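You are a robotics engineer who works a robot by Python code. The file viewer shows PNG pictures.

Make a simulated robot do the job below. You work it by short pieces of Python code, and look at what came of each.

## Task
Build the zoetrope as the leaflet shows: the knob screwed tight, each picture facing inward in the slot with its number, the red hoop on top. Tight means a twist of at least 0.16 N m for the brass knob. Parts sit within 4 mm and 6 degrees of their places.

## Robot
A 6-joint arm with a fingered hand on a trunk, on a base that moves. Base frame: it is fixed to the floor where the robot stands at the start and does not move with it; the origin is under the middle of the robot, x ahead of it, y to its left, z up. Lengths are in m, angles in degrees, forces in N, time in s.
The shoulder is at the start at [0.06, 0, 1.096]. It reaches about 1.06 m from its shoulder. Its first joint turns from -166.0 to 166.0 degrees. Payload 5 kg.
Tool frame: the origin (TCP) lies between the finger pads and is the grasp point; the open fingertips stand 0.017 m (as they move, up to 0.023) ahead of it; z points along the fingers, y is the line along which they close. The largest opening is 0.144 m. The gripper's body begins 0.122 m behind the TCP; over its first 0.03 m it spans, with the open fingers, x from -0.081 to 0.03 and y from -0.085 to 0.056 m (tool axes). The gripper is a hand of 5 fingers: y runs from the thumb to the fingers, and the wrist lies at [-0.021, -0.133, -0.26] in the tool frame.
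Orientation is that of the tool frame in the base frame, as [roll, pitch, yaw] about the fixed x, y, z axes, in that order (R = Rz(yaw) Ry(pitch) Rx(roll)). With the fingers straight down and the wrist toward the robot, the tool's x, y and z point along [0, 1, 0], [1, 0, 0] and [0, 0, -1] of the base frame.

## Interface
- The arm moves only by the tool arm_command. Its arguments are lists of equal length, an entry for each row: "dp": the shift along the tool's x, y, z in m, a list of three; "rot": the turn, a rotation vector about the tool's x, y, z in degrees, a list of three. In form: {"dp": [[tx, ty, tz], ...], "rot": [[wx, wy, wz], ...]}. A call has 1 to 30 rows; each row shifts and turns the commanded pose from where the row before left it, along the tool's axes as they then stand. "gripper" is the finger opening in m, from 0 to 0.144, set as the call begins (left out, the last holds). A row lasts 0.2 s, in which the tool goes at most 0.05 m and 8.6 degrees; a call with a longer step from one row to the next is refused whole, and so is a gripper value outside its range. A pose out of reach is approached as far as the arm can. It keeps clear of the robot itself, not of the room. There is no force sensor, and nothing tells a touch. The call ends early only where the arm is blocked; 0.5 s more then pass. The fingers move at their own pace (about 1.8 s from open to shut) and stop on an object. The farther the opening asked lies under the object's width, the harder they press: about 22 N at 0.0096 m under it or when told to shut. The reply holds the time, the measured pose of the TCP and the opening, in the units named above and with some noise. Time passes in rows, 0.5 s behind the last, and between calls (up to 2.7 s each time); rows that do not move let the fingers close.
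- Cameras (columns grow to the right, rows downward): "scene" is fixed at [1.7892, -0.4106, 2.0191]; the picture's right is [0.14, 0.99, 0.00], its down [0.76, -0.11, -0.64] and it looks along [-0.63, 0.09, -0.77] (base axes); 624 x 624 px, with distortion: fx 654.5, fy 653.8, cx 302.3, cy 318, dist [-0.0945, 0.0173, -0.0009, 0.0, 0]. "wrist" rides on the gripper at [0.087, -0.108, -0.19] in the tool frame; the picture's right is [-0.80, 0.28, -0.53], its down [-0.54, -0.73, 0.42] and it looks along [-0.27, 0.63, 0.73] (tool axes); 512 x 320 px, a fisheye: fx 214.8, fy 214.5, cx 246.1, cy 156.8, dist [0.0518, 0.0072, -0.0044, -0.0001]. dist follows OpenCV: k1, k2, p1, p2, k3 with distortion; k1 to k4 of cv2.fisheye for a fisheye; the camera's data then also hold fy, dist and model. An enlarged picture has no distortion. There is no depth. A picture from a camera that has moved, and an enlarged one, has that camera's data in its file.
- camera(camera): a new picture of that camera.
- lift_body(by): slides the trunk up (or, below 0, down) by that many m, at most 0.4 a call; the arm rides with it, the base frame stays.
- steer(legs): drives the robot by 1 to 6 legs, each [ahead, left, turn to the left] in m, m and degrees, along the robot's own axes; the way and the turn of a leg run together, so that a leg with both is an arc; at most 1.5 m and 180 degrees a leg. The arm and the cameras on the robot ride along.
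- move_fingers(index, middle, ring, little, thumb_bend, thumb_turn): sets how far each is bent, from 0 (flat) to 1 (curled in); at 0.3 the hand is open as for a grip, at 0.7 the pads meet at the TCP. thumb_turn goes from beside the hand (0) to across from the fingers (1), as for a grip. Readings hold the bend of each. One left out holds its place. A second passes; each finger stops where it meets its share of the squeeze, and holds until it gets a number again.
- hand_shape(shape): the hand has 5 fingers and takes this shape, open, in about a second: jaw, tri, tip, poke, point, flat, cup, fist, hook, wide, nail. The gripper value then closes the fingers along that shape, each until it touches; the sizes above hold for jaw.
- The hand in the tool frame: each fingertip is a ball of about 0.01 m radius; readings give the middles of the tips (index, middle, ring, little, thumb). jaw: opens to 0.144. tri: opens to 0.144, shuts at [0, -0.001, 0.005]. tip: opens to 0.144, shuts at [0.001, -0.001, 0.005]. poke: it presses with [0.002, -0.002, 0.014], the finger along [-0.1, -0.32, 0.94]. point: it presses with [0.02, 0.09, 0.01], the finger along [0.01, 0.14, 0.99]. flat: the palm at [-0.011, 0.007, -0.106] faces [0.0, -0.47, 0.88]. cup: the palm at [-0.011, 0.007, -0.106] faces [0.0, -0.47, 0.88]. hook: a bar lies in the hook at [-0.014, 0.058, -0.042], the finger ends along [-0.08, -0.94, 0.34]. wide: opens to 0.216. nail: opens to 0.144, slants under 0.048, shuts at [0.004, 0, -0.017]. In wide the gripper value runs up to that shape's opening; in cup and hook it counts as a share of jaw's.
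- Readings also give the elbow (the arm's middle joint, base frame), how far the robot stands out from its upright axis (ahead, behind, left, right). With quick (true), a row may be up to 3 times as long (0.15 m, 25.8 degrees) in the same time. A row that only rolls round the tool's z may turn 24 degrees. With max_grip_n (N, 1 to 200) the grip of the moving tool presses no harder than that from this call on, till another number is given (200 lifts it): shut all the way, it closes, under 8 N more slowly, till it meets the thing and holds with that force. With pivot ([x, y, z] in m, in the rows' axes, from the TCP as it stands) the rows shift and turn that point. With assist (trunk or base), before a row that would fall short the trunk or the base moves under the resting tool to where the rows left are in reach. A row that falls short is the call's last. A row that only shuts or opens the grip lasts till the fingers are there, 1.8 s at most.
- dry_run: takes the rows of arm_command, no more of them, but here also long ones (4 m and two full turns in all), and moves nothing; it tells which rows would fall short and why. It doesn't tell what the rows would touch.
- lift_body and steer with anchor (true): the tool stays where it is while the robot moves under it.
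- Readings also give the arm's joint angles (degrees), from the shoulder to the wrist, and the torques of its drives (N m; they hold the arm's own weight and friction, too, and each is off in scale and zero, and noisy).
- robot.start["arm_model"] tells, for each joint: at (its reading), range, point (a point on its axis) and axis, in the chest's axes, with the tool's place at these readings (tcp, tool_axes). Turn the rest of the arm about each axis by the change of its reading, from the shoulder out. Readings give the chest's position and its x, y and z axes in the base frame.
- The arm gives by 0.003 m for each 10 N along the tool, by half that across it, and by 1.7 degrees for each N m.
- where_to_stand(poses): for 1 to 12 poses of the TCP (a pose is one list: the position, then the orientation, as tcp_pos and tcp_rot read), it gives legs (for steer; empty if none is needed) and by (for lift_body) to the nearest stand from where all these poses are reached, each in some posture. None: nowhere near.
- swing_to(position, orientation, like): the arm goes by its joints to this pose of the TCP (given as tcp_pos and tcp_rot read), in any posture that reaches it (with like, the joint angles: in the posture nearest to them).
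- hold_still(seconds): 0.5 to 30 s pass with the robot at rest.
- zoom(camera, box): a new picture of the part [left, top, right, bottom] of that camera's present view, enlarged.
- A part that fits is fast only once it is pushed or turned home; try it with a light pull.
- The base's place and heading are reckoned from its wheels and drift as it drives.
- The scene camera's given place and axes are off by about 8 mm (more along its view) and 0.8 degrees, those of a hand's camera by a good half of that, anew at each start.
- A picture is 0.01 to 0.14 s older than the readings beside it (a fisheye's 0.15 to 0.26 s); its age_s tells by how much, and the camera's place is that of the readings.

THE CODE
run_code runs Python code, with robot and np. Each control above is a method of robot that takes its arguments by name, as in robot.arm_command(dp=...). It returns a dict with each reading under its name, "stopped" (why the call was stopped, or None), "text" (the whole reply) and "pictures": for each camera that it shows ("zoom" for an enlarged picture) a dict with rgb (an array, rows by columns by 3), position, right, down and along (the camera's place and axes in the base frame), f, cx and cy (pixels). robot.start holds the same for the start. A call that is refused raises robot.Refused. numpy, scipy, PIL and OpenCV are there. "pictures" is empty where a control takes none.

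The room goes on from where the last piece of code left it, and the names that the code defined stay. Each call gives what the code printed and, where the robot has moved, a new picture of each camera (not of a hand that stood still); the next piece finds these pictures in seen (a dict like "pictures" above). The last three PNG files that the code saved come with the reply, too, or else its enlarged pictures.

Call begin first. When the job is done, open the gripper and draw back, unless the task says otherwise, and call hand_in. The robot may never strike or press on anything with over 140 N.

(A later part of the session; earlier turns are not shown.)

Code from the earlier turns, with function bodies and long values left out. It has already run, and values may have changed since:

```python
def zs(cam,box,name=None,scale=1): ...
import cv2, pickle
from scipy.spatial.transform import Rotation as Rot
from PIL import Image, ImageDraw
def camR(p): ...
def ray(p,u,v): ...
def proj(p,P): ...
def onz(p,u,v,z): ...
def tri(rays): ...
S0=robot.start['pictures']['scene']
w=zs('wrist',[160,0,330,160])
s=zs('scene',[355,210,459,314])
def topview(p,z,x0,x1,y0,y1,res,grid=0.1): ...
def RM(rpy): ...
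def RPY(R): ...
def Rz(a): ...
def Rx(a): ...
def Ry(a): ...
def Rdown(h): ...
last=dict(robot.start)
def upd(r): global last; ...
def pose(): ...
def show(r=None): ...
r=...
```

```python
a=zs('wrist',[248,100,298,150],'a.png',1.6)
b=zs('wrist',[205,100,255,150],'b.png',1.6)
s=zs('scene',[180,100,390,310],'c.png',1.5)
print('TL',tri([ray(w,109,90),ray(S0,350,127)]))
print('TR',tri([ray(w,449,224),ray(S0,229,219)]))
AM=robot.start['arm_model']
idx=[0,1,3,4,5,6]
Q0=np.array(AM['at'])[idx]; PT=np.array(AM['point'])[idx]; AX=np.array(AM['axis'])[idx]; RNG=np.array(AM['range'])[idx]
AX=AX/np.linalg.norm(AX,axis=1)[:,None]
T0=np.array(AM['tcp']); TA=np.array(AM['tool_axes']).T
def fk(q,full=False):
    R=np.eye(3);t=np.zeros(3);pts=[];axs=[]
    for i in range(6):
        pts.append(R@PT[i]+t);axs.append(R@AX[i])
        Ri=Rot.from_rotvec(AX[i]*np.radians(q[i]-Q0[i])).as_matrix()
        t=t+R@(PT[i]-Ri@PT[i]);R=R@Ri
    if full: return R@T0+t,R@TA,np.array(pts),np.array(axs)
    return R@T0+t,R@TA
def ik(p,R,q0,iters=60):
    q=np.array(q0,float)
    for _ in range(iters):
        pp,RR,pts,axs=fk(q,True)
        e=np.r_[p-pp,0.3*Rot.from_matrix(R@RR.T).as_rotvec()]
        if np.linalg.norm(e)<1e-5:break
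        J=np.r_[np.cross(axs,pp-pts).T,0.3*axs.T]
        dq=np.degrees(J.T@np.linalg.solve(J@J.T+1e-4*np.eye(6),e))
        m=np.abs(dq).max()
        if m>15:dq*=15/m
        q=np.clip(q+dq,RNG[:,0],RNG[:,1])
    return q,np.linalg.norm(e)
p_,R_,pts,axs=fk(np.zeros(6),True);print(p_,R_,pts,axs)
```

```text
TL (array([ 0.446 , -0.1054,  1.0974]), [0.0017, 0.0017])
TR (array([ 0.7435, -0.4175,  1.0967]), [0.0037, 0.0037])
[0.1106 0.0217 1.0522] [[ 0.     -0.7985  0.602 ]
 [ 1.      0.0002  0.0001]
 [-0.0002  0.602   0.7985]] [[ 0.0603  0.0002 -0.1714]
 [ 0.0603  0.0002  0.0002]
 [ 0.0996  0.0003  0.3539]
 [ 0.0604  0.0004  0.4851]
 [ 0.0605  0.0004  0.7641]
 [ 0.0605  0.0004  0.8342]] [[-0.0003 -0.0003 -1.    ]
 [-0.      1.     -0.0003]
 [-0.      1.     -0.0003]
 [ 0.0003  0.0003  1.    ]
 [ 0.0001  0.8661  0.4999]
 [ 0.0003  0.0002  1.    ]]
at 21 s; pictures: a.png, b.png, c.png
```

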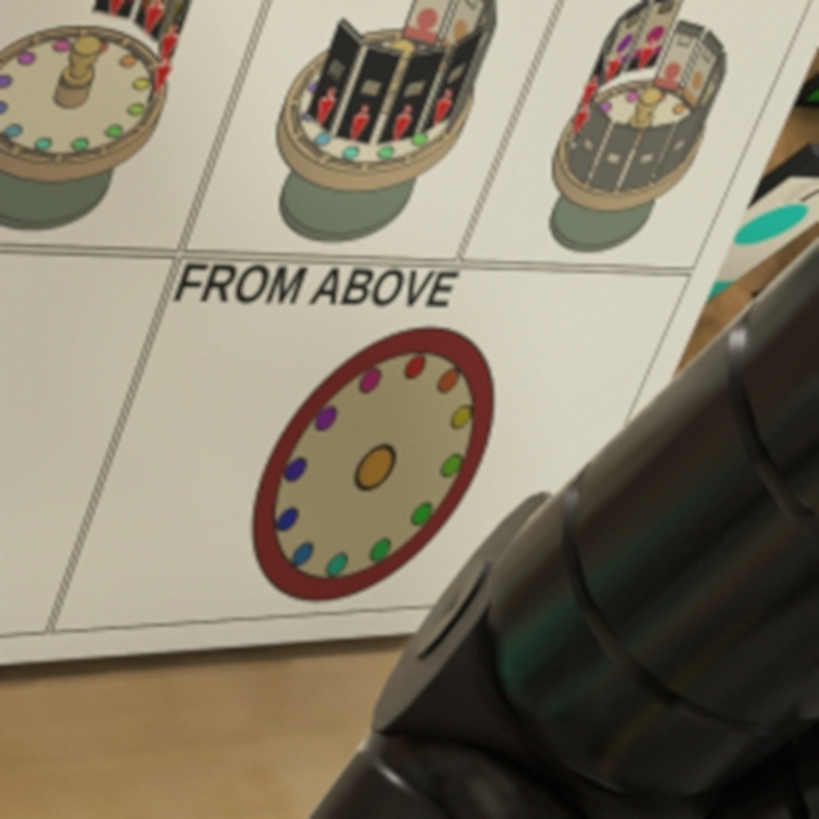

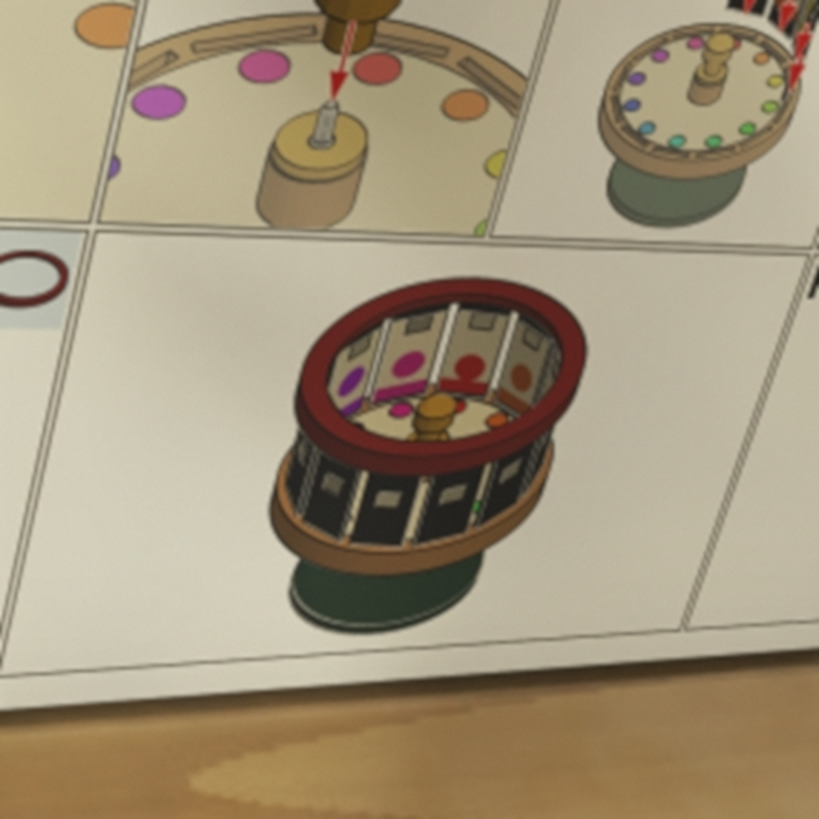

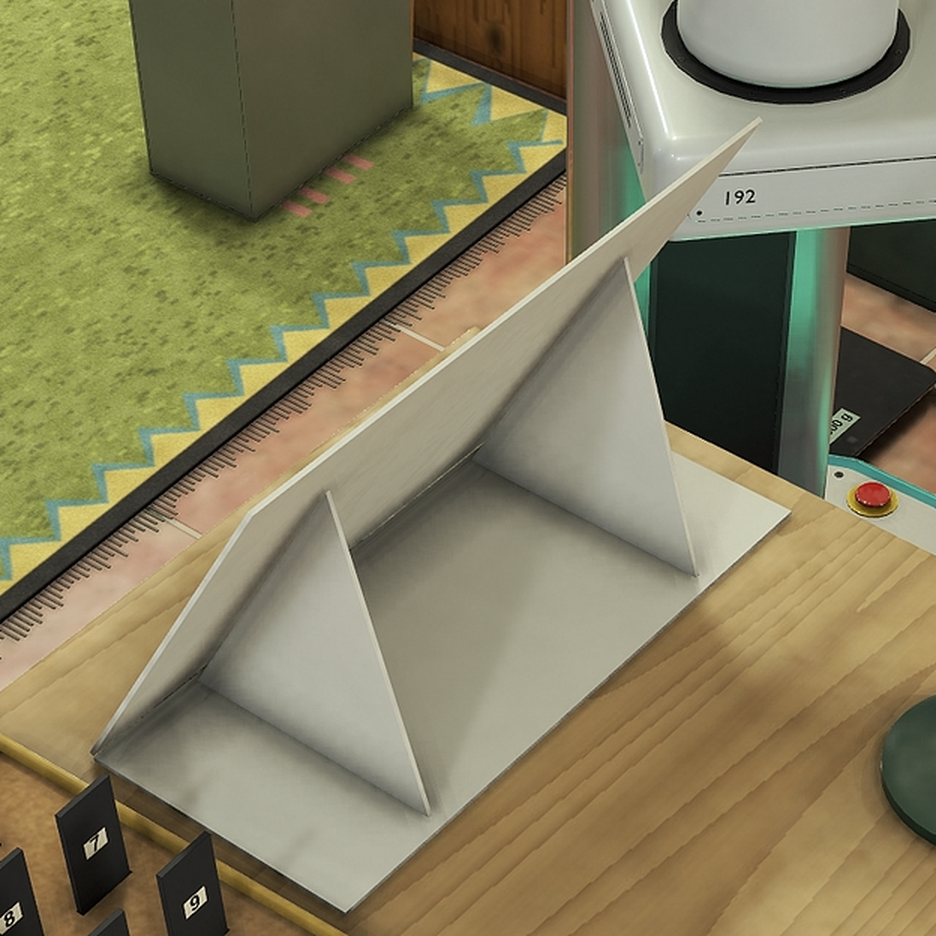

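```python
W1=seen['wrist']
a=zs('wrist',[90,120,270,300],'a.png',1.8)
topview(W1,0.84,-0.2,1.0,-1.0,0.4,0.0015).save('b.png')
topview(W1,0.0,-0.8,1.2,-1.6,0.6,0.0025,0.2).save('c.png')
```

```text
at 21 s; pictures: a.png, b.png, c.png
```

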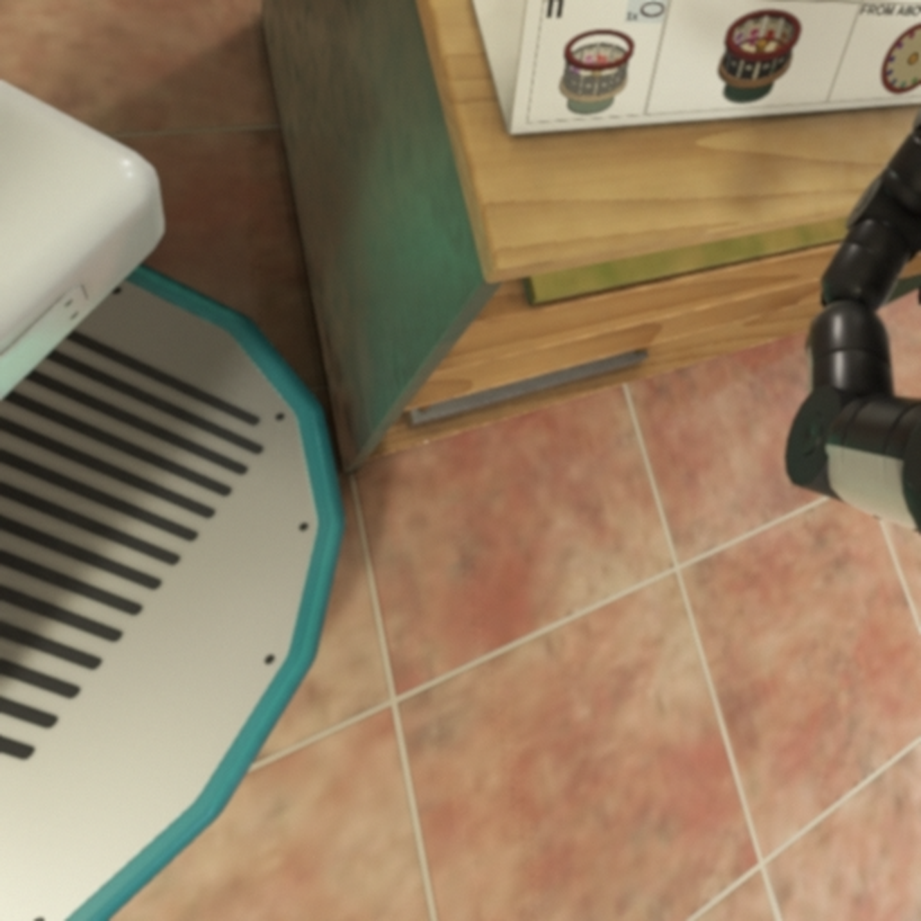

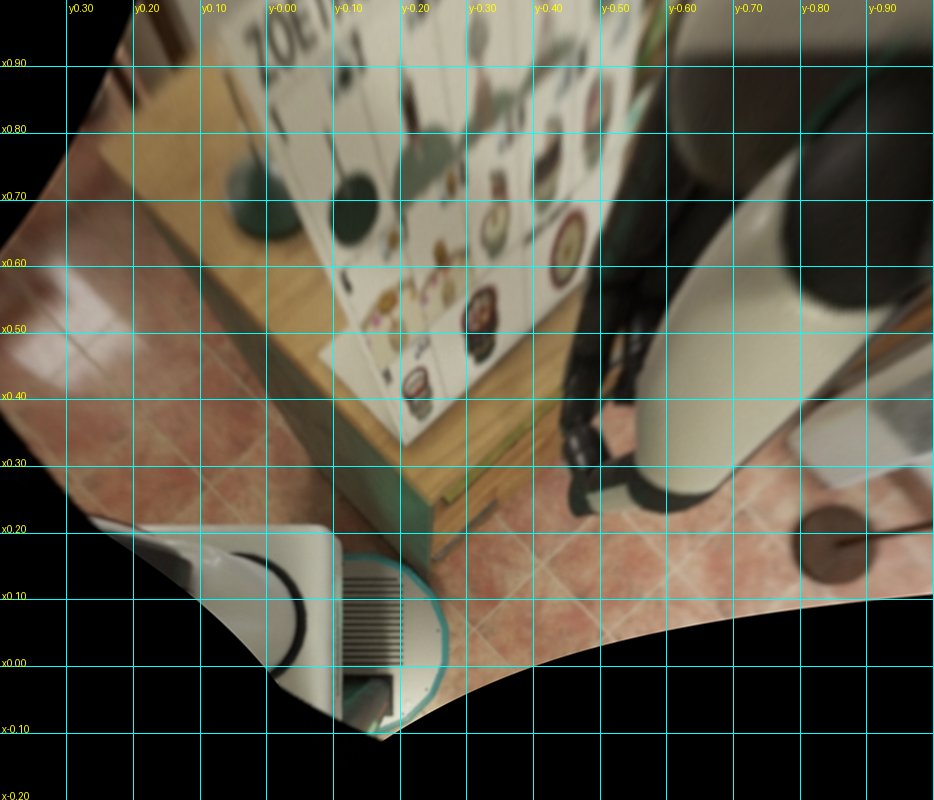

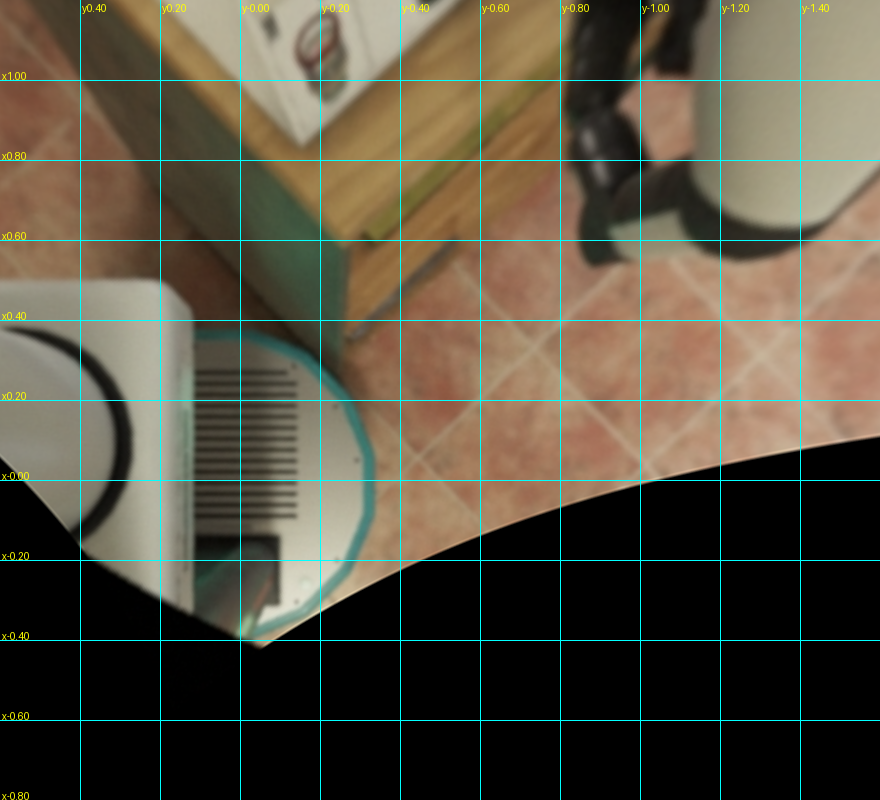

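```python
TO=np.array([0.26,-0.24,0]); TH=44.3
U=np.array([np.cos(np.radians(TH-90)),np.sin(np.radians(TH-90)),0]); V=np.array([np.cos(np.radians(TH)),np.sin(np.radians(TH)),0]); Z=np.array([0,0,1.])
def B(u,v,z=0): return TO+u*U+v*V+z*Z
def T(P): d=np.array(P)-TO; return np.array([d@U,d@V,d@Z]).T
def drive(u,v,h=TH):
    x,y,hd=last['robot x, y, heading']
    d=Rz(-hd)@(B(u,v)-np.array([x,y,0]))
    r=upd(robot.steer(legs=[[float(d[0]),float(d[1]),float(h-hd)]]))
    x,y,hd=last['robot x, y, heading']; print('at',T([x,y,0]),hd)
upd(robot.lift_body(by=0.07))
upd(robot.hand_shape(shape='tip'))
drive(-0.42,-0.2,0)
drive(-0.42,-0.2,TH)
drive(-0.40,-0.43)
show()
```

```text
at [-0.4205 -0.1981  0.    ] 0.1
at [-0.4174 -0.2013  0.    ] 44.2
at [-0.4019 -0.4337  0.    ] 45.1
time 29.4
tcp_pos [0.0158, -0.3719, 1.1773]
tcp_rot [179.9, -0.1, 135.0]
finger_gap 0.1345
bend [0.31, 0.93, 0.95, 0.96, 0.33, 0.97]
fingertips [[0.0009, 0.0779, 0.0056], [-0.0129, -0.0064, -0.0667], [-0.0355, -0.01, -0.0793], [-0.052, -0.0131, -0.0878], [-0.0011, -0.0822, 0.0031]]
joint angles [94.8, -15.5, 0.0, 122.0, 8.8, 95.5, -132.6]
joint torques [0.56, -9.15, -0.06, -11.52, 1.93, 1.39, 0.13]
robot x, y, heading [-0.3311, -0.2553, 45.1]
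chest position [-0.3304, -0.2579, 1.1648]
at 29 s; pictures: scene, wrist
```

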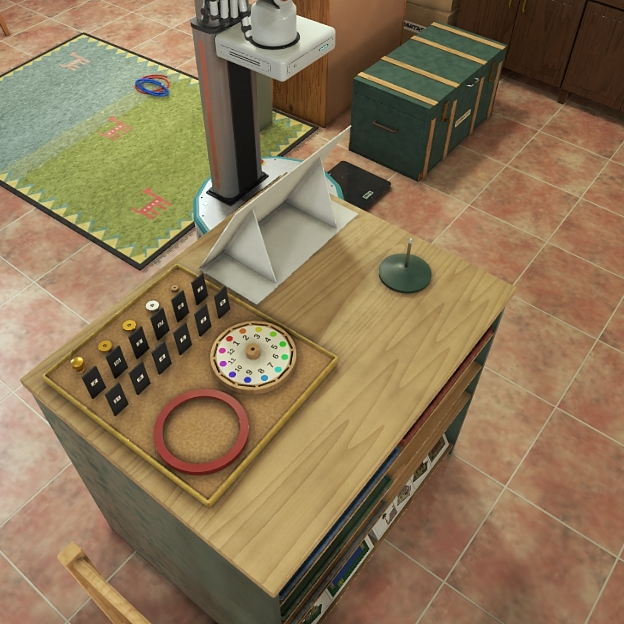

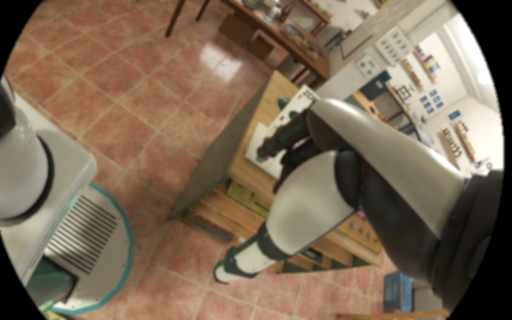

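```python
drive(0.28,-0.43)
W=robot.camera(camera='wrist')['pictures']['wrist']
def tview(p,z,u0,u1,v0,v1,res,grid=0.1):
    us=np.arange(u0,u1,res); vs=np.arange(v1,v0,-res)
    VV,UU=np.meshgrid(vs,us,indexing='ij')
    P=TO+UU.reshape(-1,1)*U+VV.reshape(-1,1)*V+z*Z
    uv=proj(p,P).astype(np.float32).reshape(UU.shape+(2,))
    im=Image.fromarray(cv2.remap(p['rgb'],uv[...,0],uv[...,1],cv2.INTER_CUBIC)); d=ImageDraw.Draw(im)
    if grid:
        for v in np.arange(np.ceil(v0/grid)*grid,v1,grid):
            r=(v1-v)/res; d.line([0,r,im.width,r],fill=(0,255,255)); d.text((2,r-10),'v%.3f'%v,fill=(255,255,0))
        for u in np.arange(np.ceil(u0/grid)*grid,u1,grid):
            c=(u-u0)/res; d.line([c,0,c,im.height],fill=(0,255,255)); d.text((c+2,2),'u%.3f'%u,fill=(255,255,0))
    return im
tview(W,0.84,-0.1,1.1,-0.4,0.5,0.0015).save('a.png')
tview(W,0.0,-0.1,1.1,-0.5,0.4,0.0015).save('b.png')
```

```text
at [ 0.2716 -0.4499  0.    ] 43.1
at 35 s; pictures: scene, wrist, a.png, b.png
```

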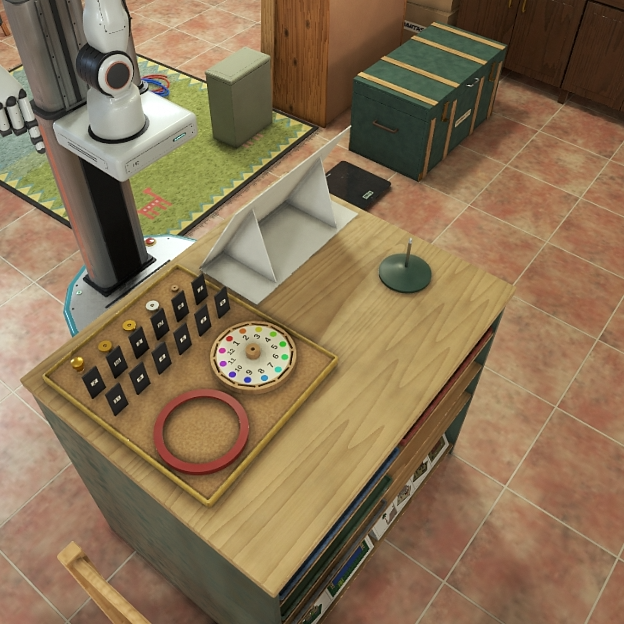

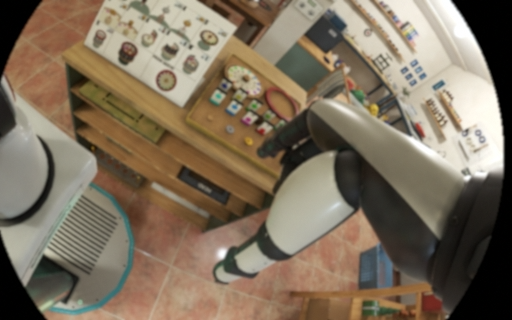

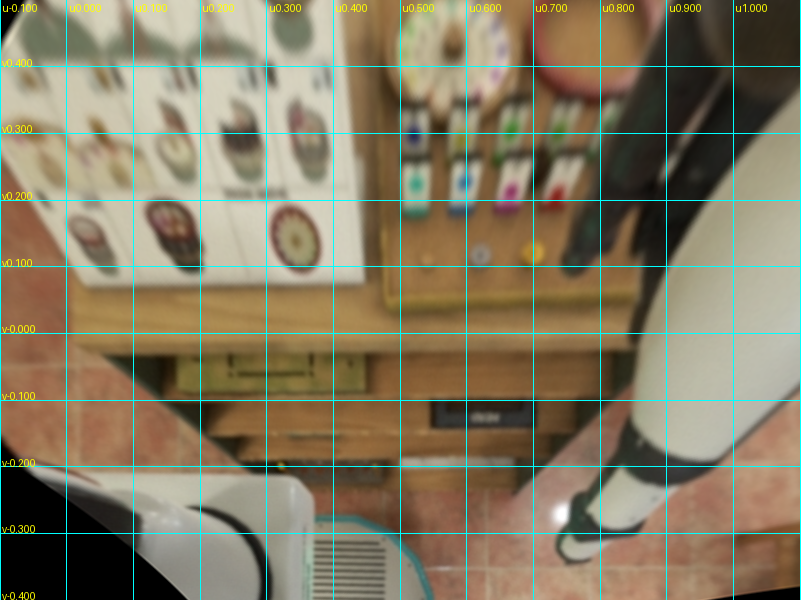

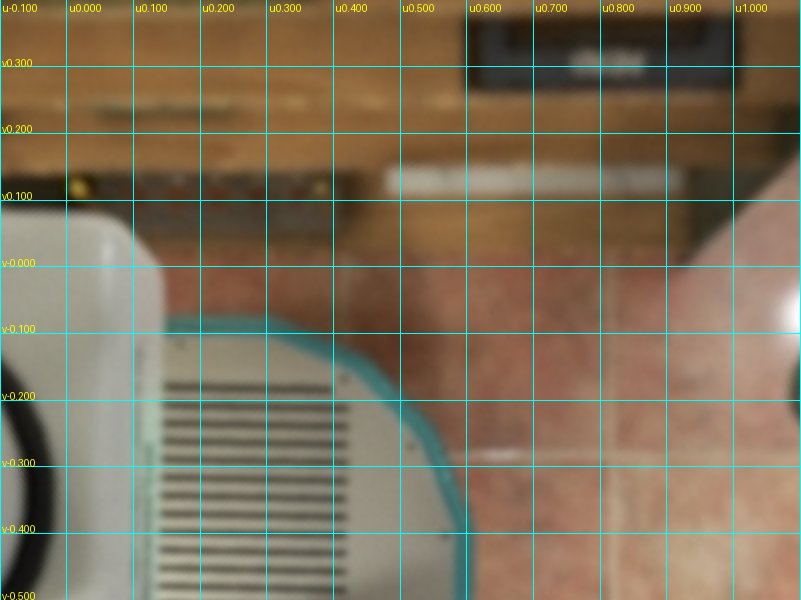

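```python
def reach(bu,bv,cz,Pt,h,q0=None):
    C=B(bu,bv,cz); Rc=Rz(TH)
    p=Rc.T@(B(*Pt)-C); R=Rc.T@Rdown(TH+h)
    best=None
    for q in ([q0] if q0 is not None else [[0,30,70,0,60,-90],[0,30,70,40,60,-130],[0,30,70,-40,60,-50]]):
        q,e=ik(p,R,q,200)
        if best is None or e<best[1]-1e-5: best=(q,e)
    return best
print(T([0.71,-0.004,0.95]))
for bu in (0.2,0.3):
  print('bu',bu)
  for nm,Pt,h in [('c7',(0.52,0.18,0.91),0),('c11',(0.87,0.26,0.91),0),('knob',(0.83,0.11,0.88),0),('drum',(0.57,0.38,0.88),0),('hoop',(0.79,0.42,0.87),0)]+[('sp',(0.145,0.487,0.92),h) for h in (-90,-60,-30,0,30,60,90)]:
    q,e=reach(bu,-0.355,1.17,Pt,h); print(nm,h,q.round(0),round(e,4))
  for h in range(-180,180,30):
    a=np.radians(h); q,e=reach(bu,-0.355,1.17,(0.145-0.08*np.sin(a),0.487+0.08*np.cos(a),1.0),h); print('slot',h,q.round(0),round(e,4))
```

```text
[0.1454 0.4869 0.95  ]
bu 0.2
c7 0 [  45.   27.  114.   61.   31. -113.] 0.0
c11 0 [ 59.  78.  22.  15.  72. -89.] 0.0357
knob 0 [  67.   61.   58.   27.   63. -109.] 0.0
drum 0 [ 36.  54.  71.  34.  36. -78.] 0.0
hoop 0 [ 46.  92.   2.   9.  69. -72.] 0.0664
sp -90 [-14.  87.   4. -76. 119.  62.] 0.0142
sp -60 [-13.  60.  55. -61.  71.  73.] 0.0
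sp -30 [ -9.  50.  72. -52.  40.  59.] 0.0
sp 0 [ -3.  48.  77. -11.  22.   2.] 0.0
sp 30 [  3.  52.  68.  27.  38. -69.] 0.0
sp 60 [   6.   65.   45.   20.   70. -102.] 0.0
sp 90 [   6.   77.   23.    6.  100. -131.] 0.032
slot -180 [  -6.   74.   14.  -72.  164. -172.] 0.409
slot -150 [ -11.   73.   18.  -87.  164. -172.] 0.5601
slot -120 [ -8.  71.  24. -76. 132.  78.] 0.0305
slot -90 [ -8.  75.  16. -75. 115.  59.] 0.0043
slot -60 [ -7.  62.  38. -60.  80.  55.] 0.0
slot -30 [ -5.  58.  47. -43.  55.  34.] 0.0
slot 0 [ -3.  58.  46. -14.  45.  -8.] 0.0
slot 30 [ -1.  64.  36.   7.  58. -55.] 0.0
slot 60 [  0.  73.  20.  10.  83. -90.] 0.0101
slot 90 [  -0.   73.   19.    4.  104. -124.] 0.0345
slot 120 [  -1.   82.    2.  -16.  137. -160.] 0.0522
slot 150 [  -3.   77.   11.  -38.  152. -172.] 0.1438
bu 0.3
c7 0 [  35.   20.  126.   78.   24. -119.] 0.0
c11 0 [ 55.  63.  50.  23.  59. -92.] 0.0
knob 0 [  64.   46.   85.   39.   50. -115.] 0.0
drum 0 [ 28.  46.  85.  44.  25. -78.] 0.0
hoop 0 [ 41.  82.  20.  14.  61. -71.] 0.0072
sp -90 [-21.  78.  21. -69. 112.  77.] 0.0388
sp -60 [-20.  67.  41. -63.  83.  70.] 0.0
sp -30 [-17.  54.  65. -54.  48.  62.] 0.0
sp 0 [-12.  50.  73. -25.  25.  21.] 0.0
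sp 30 [ -6.  53.  67.  22.  33. -56.] 0.0
sp 60 [ -2.  64.  46.  21.  64. -94.] 0.0
sp 90 [  -2.   76.   25.   10.   93. -123.] 0.028
slot -180 [ -12.   77.   10.  -59.  162. -172.] 0.2969
slot -150 [ -17.   74.   15.  -84.  164. -172.] 0.5297
slot -120 [-15.  71.  23. -73. 134.  85.] 0.0496
slot -90 [-15.  74.  17. -75. 119.  64.] 0.0233
slot -60 [-14.  73.  20. -65.  94.  51.] 0.0
slot -30 [-13.  63.  38. -47.  64.  38.] 0.0
slot 0 [-10.  62.  39. -22.  49.   2.] 0.0
slot 30 [ -8.  68.  29.   1.  58. -44.] 0.0
slot 60 [ -7.  70.  24.  11.  75. -82.] 0.0139
slot 90 [  -7.   73.   20.    7.   97. -115.] 0.0395
slot 120 [  -8.   70.   25.   -3.  115. -148.] 0.0565
slot 150 [  -9.   80.    6.  -28.  147. -172.] 0.1192
at 35 s; pictures: none, as the robot has not moved
```

```python
drive(0.27,-0.39)
drive(0.27,-0.357)
W=robot.camera(camera='wrist')['pictures']['wrist']
tview(W,0.84,-0.1,1.1,-0.4,0.5,0.0015).save('a.png')
tview(W,0.0,-0.1,1.1,-0.5,0.4,0.0015).save('b.png')
show()
```

```text
at [ 0.2682 -0.3861  0.    ] 44.5
at [ 0.2743 -0.3606  0.    ] 44.3
time 39.9
tcp_pos [0.5373, -0.8035, 1.1773]
tcp_rot [180.0, 0.0, 134.4]
finger_gap 0.1345
bend [0.31, 0.93, 0.95, 0.96, 0.33, 0.97]
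fingertips [[0.0009, 0.0779, 0.0056], [-0.0129, -0.0064, -0.0667], [-0.0355, -0.01, -0.0793], [-0.052, -0.0131, -0.0878], [-0.0011, -0.0822, 0.0031]]
joint angles [94.8, -15.5, 0.0, 122.0, 8.8, 95.5, -132.6]
joint torques [-0.12, -9.37, -0.38, -11.47, 1.87, 1.28, 0.21]
robot x, y, heading [0.1935, -0.6881, 44.3]
chest position [0.1919, -0.686, 1.1641]
at 40 s; pictures: scene, wrist, a.png, b.png
```

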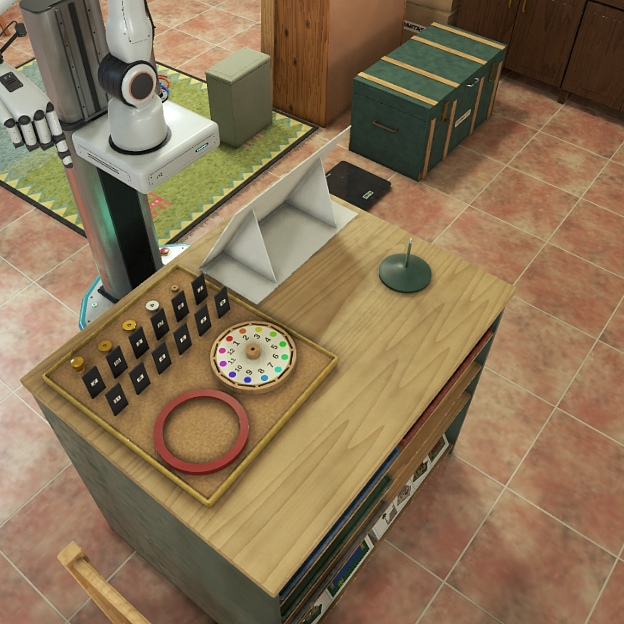

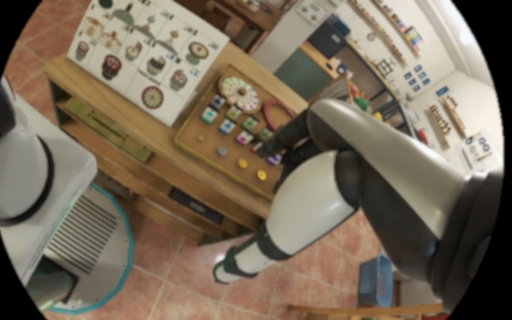

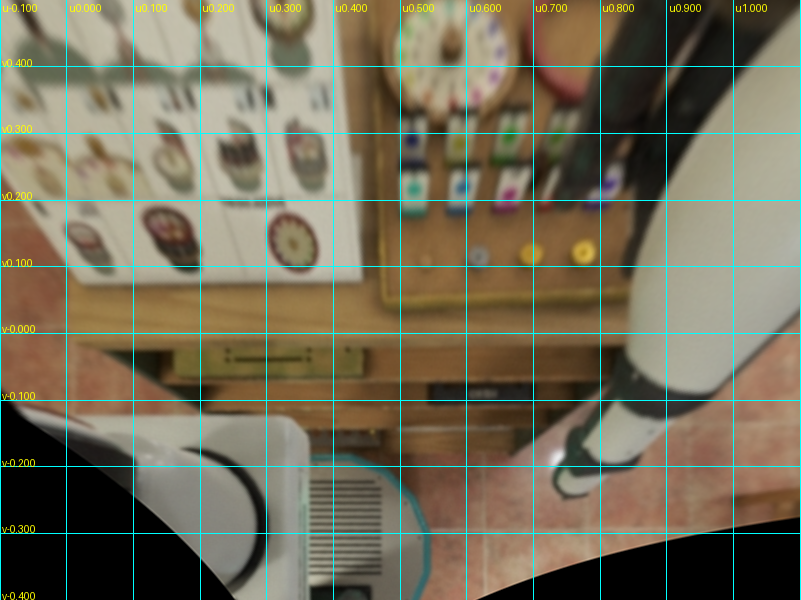

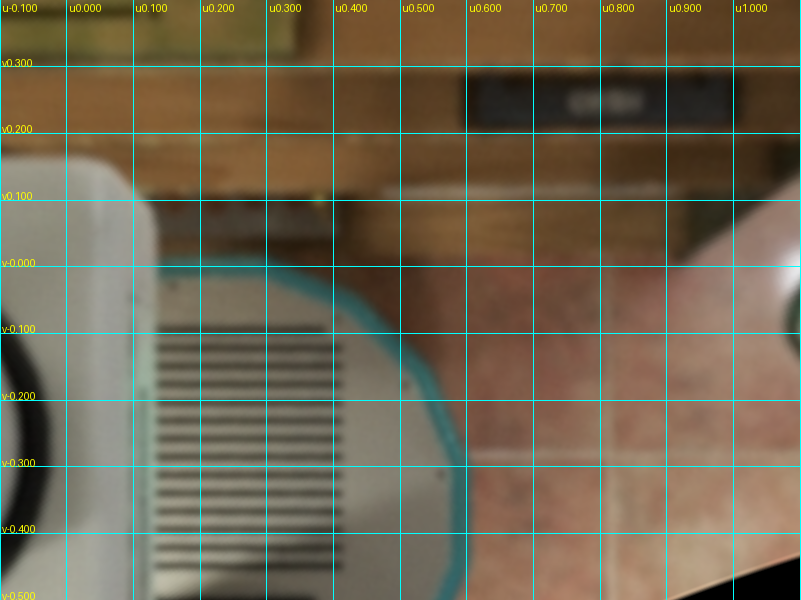

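```python
RT=np.array([U,V,Z]).T   # table->base
def RD(h=0,tx=0,ty=0): return Rz(h)@np.diag([-1.,1,-1])@Rx(tx)@Ry(ty)
def tpose(r=None):
    r=r or last
    return T(r['tcp_pos']),RT.T@RM(r['tcp_rot'])
def tp(p):
    q=dict(p); q['position']=T(p['position'])
    for k in('right','down','along'): q[k]=RT.T@np.array(p[k])
    return q
cmd=list(tpose())
def rows_to(p0,R0,p1,R1,step,rstep,nmin=1):
    rv=Rot.from_matrix(R0.T@R1).as_rotvec()
    n=int(max(nmin,np.ceil(np.linalg.norm(p1-p0)/step-1e-9),np.ceil(np.degrees(np.linalg.norm(rv))/rstep-1e-9)))
    dp=[];ro=[]
    for i in range(n):
        Ri=R0@Rot.from_rotvec(rv*i/n).as_matrix()
        dp.append((Ri.T@(p1-p0)/n).tolist());ro.append(np.degrees(rv/n).tolist())
    return dp,ro
def err():
    p,R=tpose(); return p-cmd[0],np.degrees(Rot.from_matrix(R@cmd[1].T).as_rotvec())
def path(way,step=0.03,rstep=6,quiet=False,pad=0,**kw):
    global cmd
    dp=[];ro=[];p0,R0=cmd
    for p1,R1 in way:
        p1=np.array(p1,float); R1=R0 if R1 is None else R1
        a,b=rows_to(p0,R0,p1,R1,step,rstep);dp+=a;ro+=b;p0,R0=p1,R1
    dp+=[[0,0,0]]*pad;ro+=[[0,0,0]]*pad
    for i in range(0,len(dp),30):
        r=upd(robot.arm_command(dp=dp[i:i+30],rot=ro[i:i+30],**kw))
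        if r['stopped'] or 'short' in r['text']:
            print(r['text']); cmd=list(tpose()); raise RuntimeError('short/stopped')
    cmd=[p0,R0]
    e,er=err()
    if not quiet: print('at',tpose()[0],'err mm',(e*1000).round(1),'deg',er.round(2),'gap',r['finger_gap'])
    return r
def go(p=None,R=None,**kw): return path([(cmd[0] if p is None else p,R)],**kw)
def rel(du=0,dv=0,dz=0,**kw): return go(cmd[0]+np.array([du,dv,dz]),**kw)
def grip(g,n=1,**kw):
    r=upd(robot.arm_command(dp=[[0,0,0]]*n,rot=[[0,0,0]]*n,gripper=g,**kw)); print('gap',r['finger_gap'],'tips',r['fingertips'][0],r['fingertips'][1],r['fingertips'][4],'err',(err()[0]*1000).round(1)); return r
def Zm(cam,box,name=None,scale=1.5):
    return tp(zs(cam,[float(x) for x in box],name,scale))
def cam(c): return tp(robot.camera(camera=c)['pictures'][c])
print(cmd)
r=path([([0.65,0.0,1.177],RD(0)),([0.68,0.12,1.06],RD(0))],gripper=0.03)
print(r['text'])
```

```text
[array([ 0.597 , -0.1951,  1.1773]), array([[-1.    , -0.0017, -0.    ],
       [-0.0017,  1.    ,  0.    ],
       [ 0.    ,  0.    , -1.    ]])]
at [0.6797 0.12   1.0641] err mm [-0.3  0.   4.1] deg [0.  0.  0.1] gap 0.0259
time: 45.7
tcp_pos: [0.8206, -0.6426, 1.0641]
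tcp_rot: [180.0, 0.0, 134.4]
finger_gap: 0.0259
shape: tip
bend: [0.61, 0.93, 0.95, 0.96, 0.62, 1.0]
fingertips: [[0.0005, 0.0248, 0.0061], [-0.0122, -0.005, -0.0665], [-0.036, -0.0099, -0.0783], [-0.0508, -0.0118, -0.0876], [-0.0001, -0.0253, 0.0056]]
joint angles: [56.4, 16.7, 0.0, 102.7, 28.8, 54.8, -97.6]
joint torques: [0.68, -21.47, 0.26, -11.41, 1.53, 0.31, 0.07]
elbow: [0.3725, -0.6729, 1.4921]
joints allow a turn about the tool's z of: [30.0, -70.0]
trunk travel left (down, up): [-0.574, 0.016]
robot x, y, heading: [0.1936, -0.688, 44.3]
stands out: [0.54, 0.319, 0.319, 0.498]
chest position: [0.1928, -0.6854, 1.1648]
chest axes: [[0.7154, 0.6987, -0.0005], [-0.6987, 0.7154, 0.0008], [0.0009, -0.0002, 1.0]]
at 46 s; pictures: scene, wrist
```

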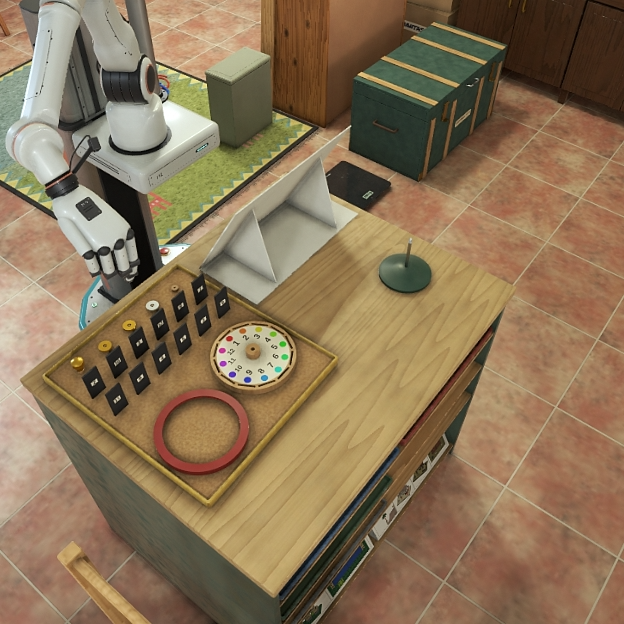

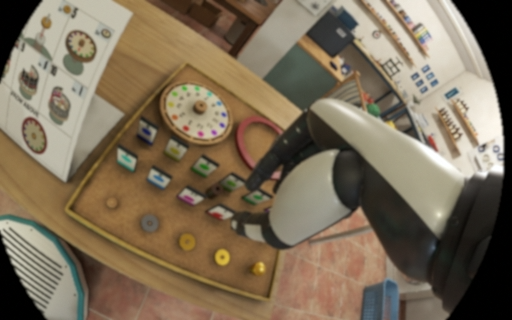

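```python
for i in range(4):
    r=upd(robot.hold_still(seconds=0.5)); print(tpose()[0],err())
a=Zm('wrist',[160,140,260,240],'a.png',1.8)
b=Zm('wrist',[90,60,290,260],'b.png',1.8)
print(robot.camera(camera='wrist').keys())
```

```text
[0.6797 0.12   1.064 ] (array([-0.0003, -0.    ,  0.004 ]), array([-0.0001,  0.1   ,  0.1   ]))
[0.6797 0.12   1.064 ] (array([-0.0003, -0.    ,  0.004 ]), array([-0.0001,  0.1   ,  0.1   ]))
[0.6797 0.12   1.064 ] (array([-0.0003, -0.    ,  0.004 ]), array([-0.0001,  0.1   ,  0.1   ]))
[0.6797 0.12   1.064 ] (array([-0.0003, -0.    ,  0.004 ]), array([-0.0001,  0.1   ,  0.1   ]))
dict_keys(['stopped', 'text', 'taken', 'pictures'])
at 48 s; pictures: scene, wrist, a.png, b.png
```

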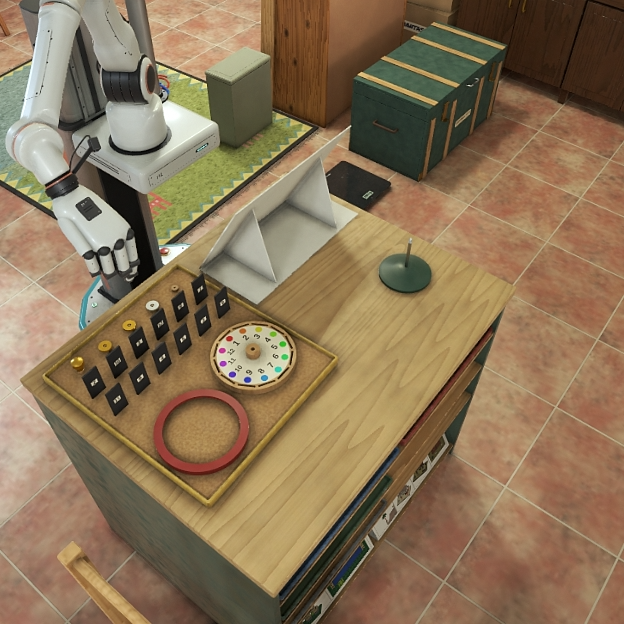

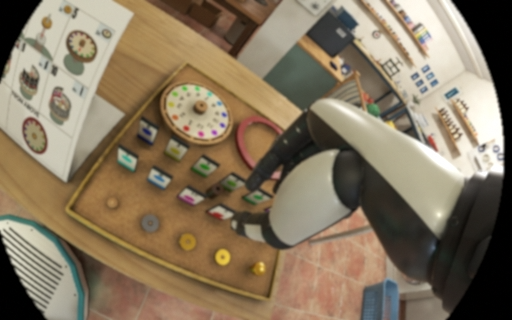

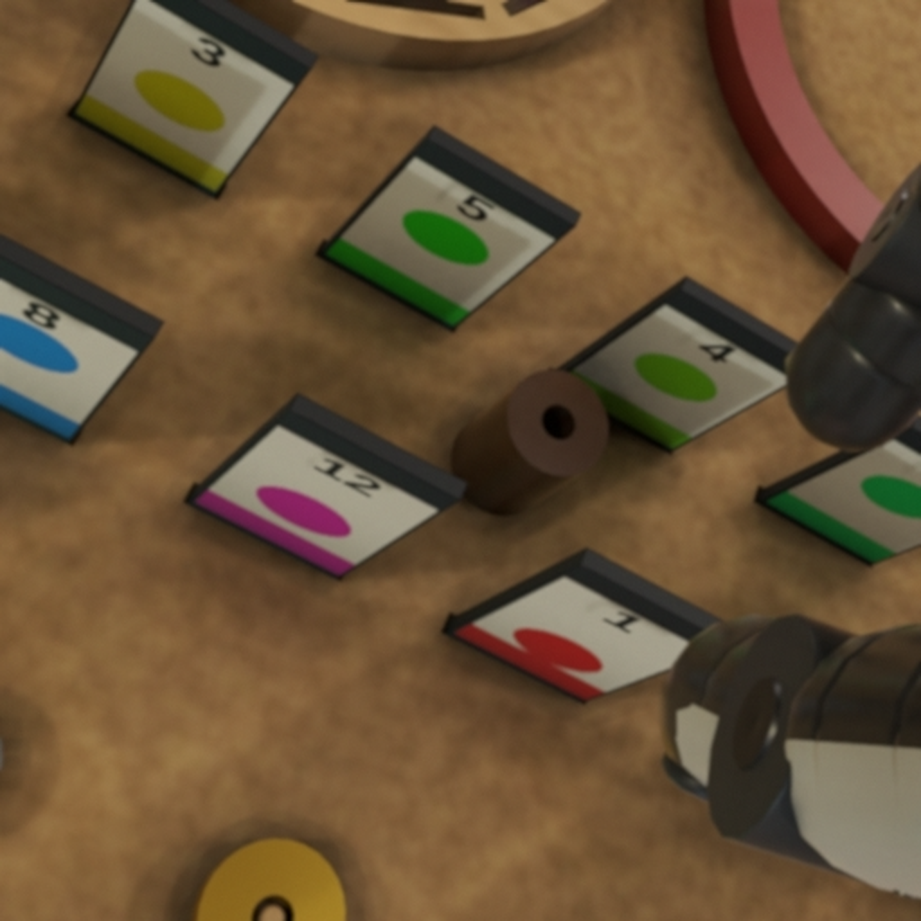

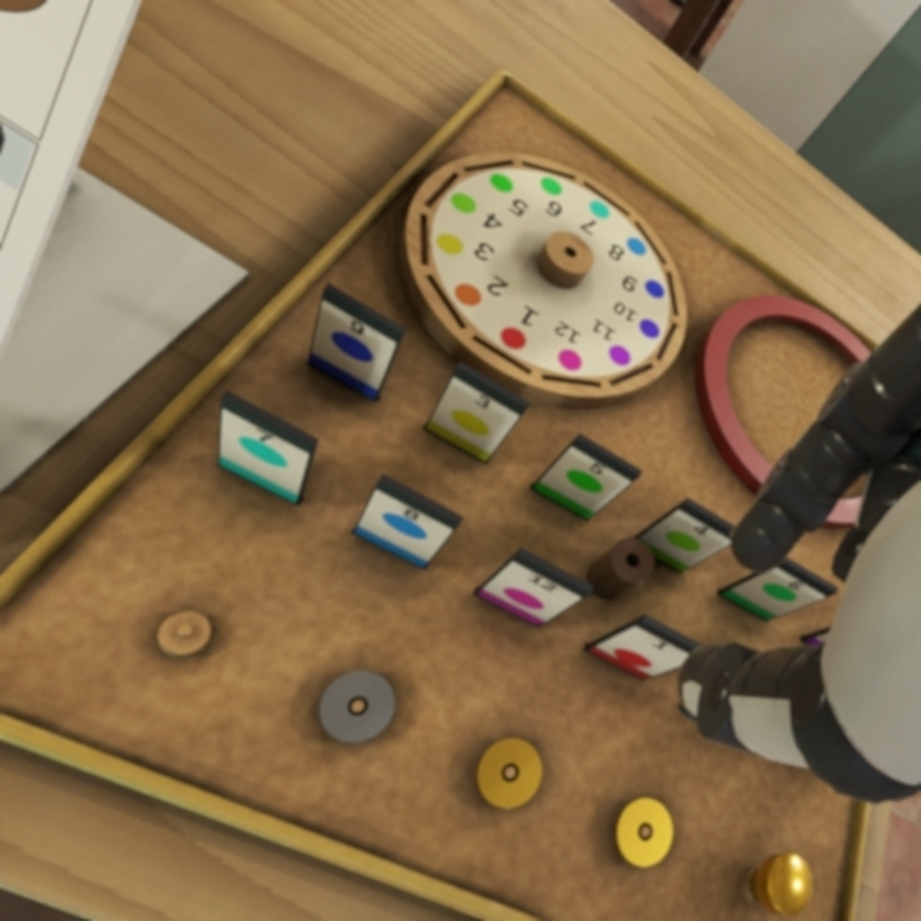

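```python
def boxat(p,P,half):
    uv=proj(p,P); W_,H_=(512,320) if p.get('model')=='fisheye' else (624,624)
    x=np.clip(uv[0],half,W_-half);y=np.clip(uv[1],half,H_-half)
    return [x-half,y-half,x+half,y+half]
def look(P,half=40,name=None,scale=1.5,c='wrist'):
    p=cam(c); z=Zm(c,boxat(p,P,half),name,scale); z['tool']=tpose(); z['cam']=c; return z
cal=[]
DR=np.array([0.57,0.39,0.87])
poses=[([0.68,0.30,1.05],RD(0)),([0.68,0.40,1.02],RD(0)),([0.74,0.36,1.08],RD(-20)),([0.66,0.42,1.05],RD(-40)),([0.68,0.33,1.02],RD(25)),([0.63,0.28,1.12],RD(40)),([0.70,0.30,1.12],RD(0,-15,0)),([0.66,0.30,1.08],RD(0,0,15)),([0.66,0.36,1.10],RD(-10,10,-12)),([0.66,0.2,1.15],RD(0))]
for P,R in poses:
    go(P,R,pad=2)
    z=look(DR,60); z['full']=cam('wrist'); cal.append(z)
def sheet(ims,name,cols=4,size=None):
    ims=[i['rgb'] if isinstance(i,dict) else np.array(i) for i in ims]
    if size: ims=[cv2.resize(i,(size,size),interpolation=cv2.INTER_AREA) for i in ims]
    h=max(i.shape[0] for i in ims);w=max(i.shape[1] for i in ims)
    rows=(len(ims)+cols-1)//cols
    S=np.zeros((rows*h,cols*w,3),np.uint8)
    for k,i in enumerate(ims): S[k//cols*h:k//cols*h+i.shape[0],k%cols*w:k%cols*w+i.shape[1]]=i
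    Image.fromarray(S).save(name)
sheet(cal,'a.png',4,320)
```

```text
at [0.6786 0.3023 1.0476] err mm [-1.4  2.3 -2.4] deg [-0.2  0.1  0. ] gap 0.0259
at [0.6778 0.4002 1.0188] err mm [-2.2  0.2 -1.2] deg [-0.1  0.2  0.2] gap 0.0259
at [0.7397 0.3616 1.0822] err mm [-0.3  1.6  2.2] deg [ 0.33  0.31 -0.1 ] gap 0.0259
at [0.661  0.4209 1.0534] err mm [1.  0.9 3.4] deg [ 0.08 -0.06  0.  ] gap 0.0259
at [0.6788 0.3306 1.0203] err mm [-1.2  0.6  0.3] deg [-0.13  0.05 -0.1 ] gap 0.0259
at [0.6283 0.2801 1.1202] err mm [-1.7  0.1  0.2] deg [-0.1  -0.35  0.1 ] gap 0.0259
at [0.6999 0.2991 1.1222] err mm [-0.1 -0.9  2.2] deg [-0.2  0.2  0. ] gap 0.0259
at [0.6593 0.2999 1.0826] err mm [-0.7 -0.1  2.6] deg [-0.1   0.1  -0.17] gap 0.0259
at [0.6589 0.3612 1.1026] err mm [-1.1  1.2  2.6] deg [0.02 0.01 0.09] gap 0.0259
at [0.6608 0.2016 1.1512] err mm [0.8 1.6 1.2] deg [ 0.1 -0.2 -0.3] gap 0.0259
at 66 s; pictures: scene, wrist, a.png
```

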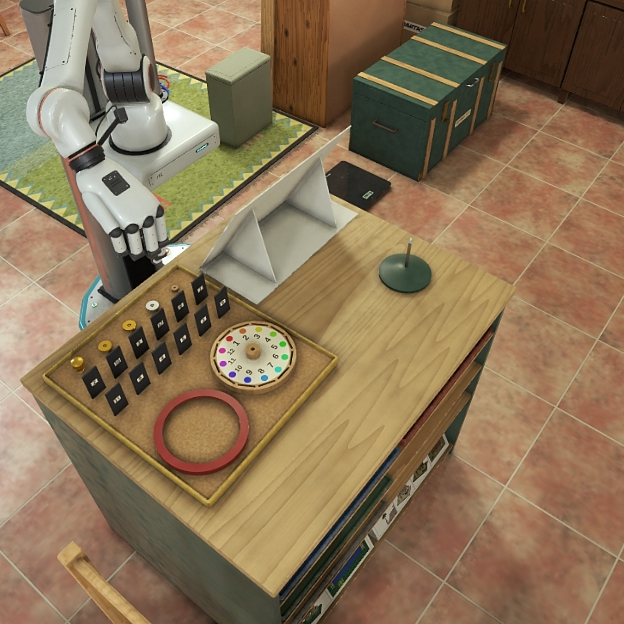

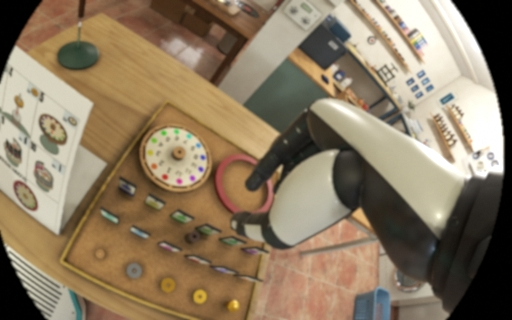

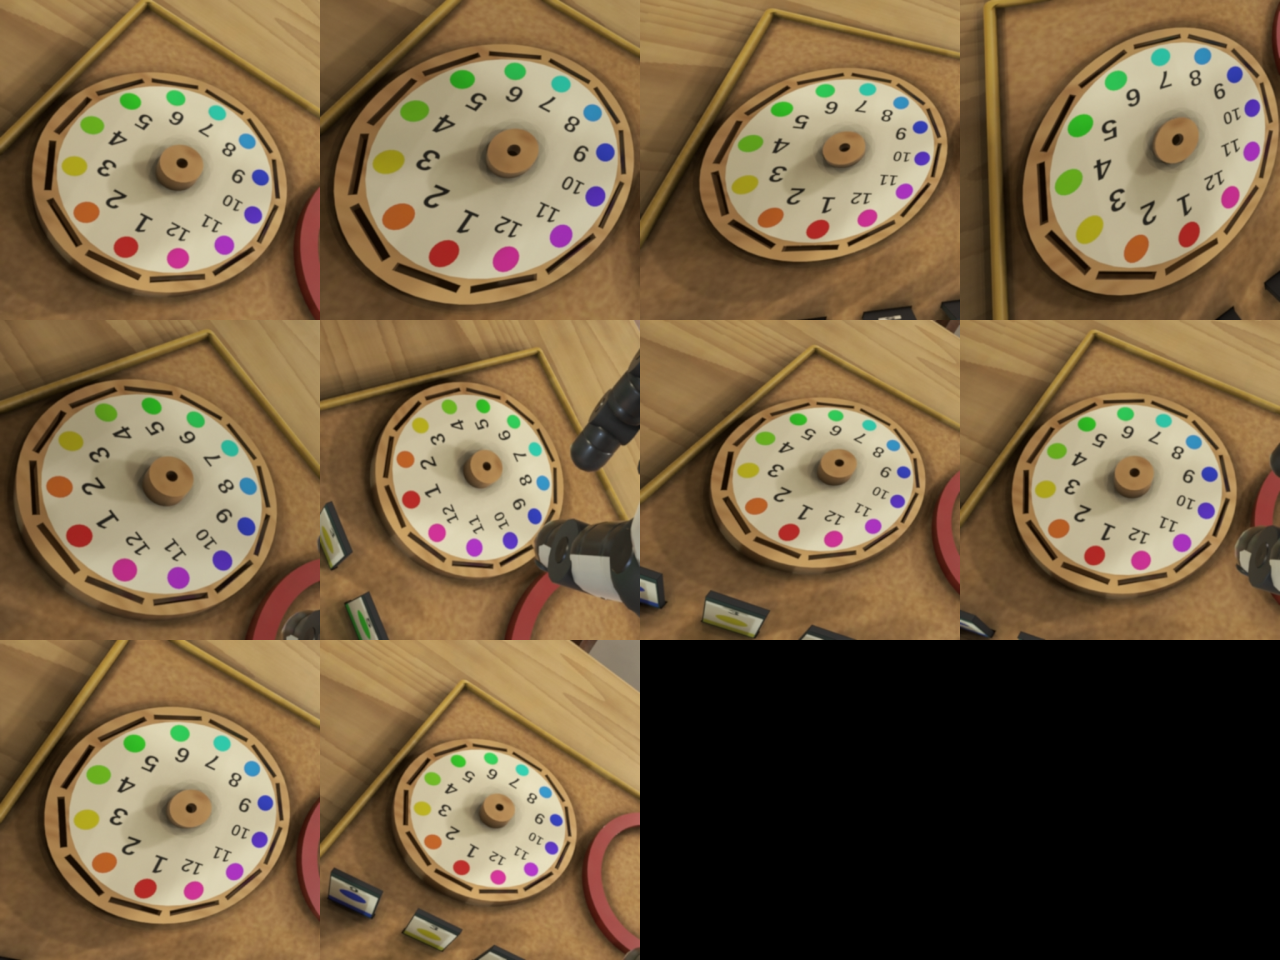

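```python
from scipy.optimize import least_squares
from scipy import ndimage as ndi
def blobs(rgb,amin=60):
    hsv=cv2.cvtColor(cv2.GaussianBlur(rgb,(0,0),0.8),cv2.COLOR_RGB2HSV)
    m=(hsv[...,1]>120)&(hsv[...,2]>60)
    lab,n=ndi.label(m); out=[]
    for i,sl in enumerate(ndi.find_objects(lab)):
        mm=lab[sl]==i+1; A=mm.sum()
        if A<amin or A>8000: continue
        ys,xs=np.nonzero(mm); C=np.cov(np.c_[xs,ys].T); 
        if abs(A/(4*np.pi*np.sqrt(np.linalg.det(C)))-1)>0.03: continue
        # refine: half way threshold on colour distance
        y0,y1=max(sl[0].start-5,0),sl[0].stop+5;x0,x1=max(sl[1].start-5,0),sl[1].stop+5
        sub=rgb[y0:y1,x0:x1].astype(float); M=lab[y0:y1,x0:x1]==i+1
        inn=ndi.binary_erosion(M,iterations=2); ring=ndi.binary_dilation(M,iterations=4)&~ndi.binary_dilation(M,iterations=2)
        if inn.sum()<5: continue
        ci=np.median(sub[inn],0);co=np.median(sub[ring],0)
        hs=cv2.cvtColor(np.uint8([[co]]),cv2.COLOR_RGB2HSV)[0,0]
        if hs[1]>100 or hs[2]<90: continue
        wgt=np.clip(((sub-co)@(ci-co))/((ci-co)@(ci-co)),0,1); wgt=np.clip((wgt-0.25)*2,0,1)*ndi.binary_dilation(M,iterations=3)
        cy,cx=ndi.center_of_mass(wgt)
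        out.append((cx+x0,cy+y0,float(cv2.cvtColor(np.uint8([[ci]]),cv2.COLOR_RGB2HSV)[0,0,0])*2,A))
    return out
for z in cal[:3]: print(sorted([(round(b[2]),round(b[0]),round(b[1])) for b in blobs(z['rgb'])]))
sz=Zm('scene',[200,303,304,407]); print(sorted([(round(b[2]),round(b[0]),round(b[1])) for b in blobs(sz['rgb'])]))
```

```text
[(2, 201, 395), (24, 138, 339), (56, 119, 265), (88, 147, 200), (114, 208, 162), (136, 281, 156), (168, 347, 180), (200, 395, 226), (234, 416, 284), (256, 404, 343), (292, 358, 392), (322, 284, 413)]
[(2, 198, 405), (24, 125, 346), (56, 109, 258), (88, 151, 177), (114, 227, 127), (134, 312, 114), (168, 385, 134), (200, 436, 180), (234, 456, 243), (258, 440, 314), (292, 385, 377), (322, 297, 414)]
[(2, 284, 367), (24, 209, 348), (56, 167, 295), (90, 176, 229), (114, 227, 174), (136, 296, 145), (168, 364, 143), (200, 417, 164), (234, 448, 203), (256, 451, 253), (292, 422, 306), (322, 363, 349)]
[(2, 177, 213), (24, 257, 167), (58, 352, 157), (90, 439, 185), (116, 496, 245), (136, 507, 323), (168, 468, 397), (200, 386, 448), (234, 285, 459), (256, 194, 427), (288, 139, 363), (320, 133, 284)]
at 66 s; pictures: 100_zoom.png
```

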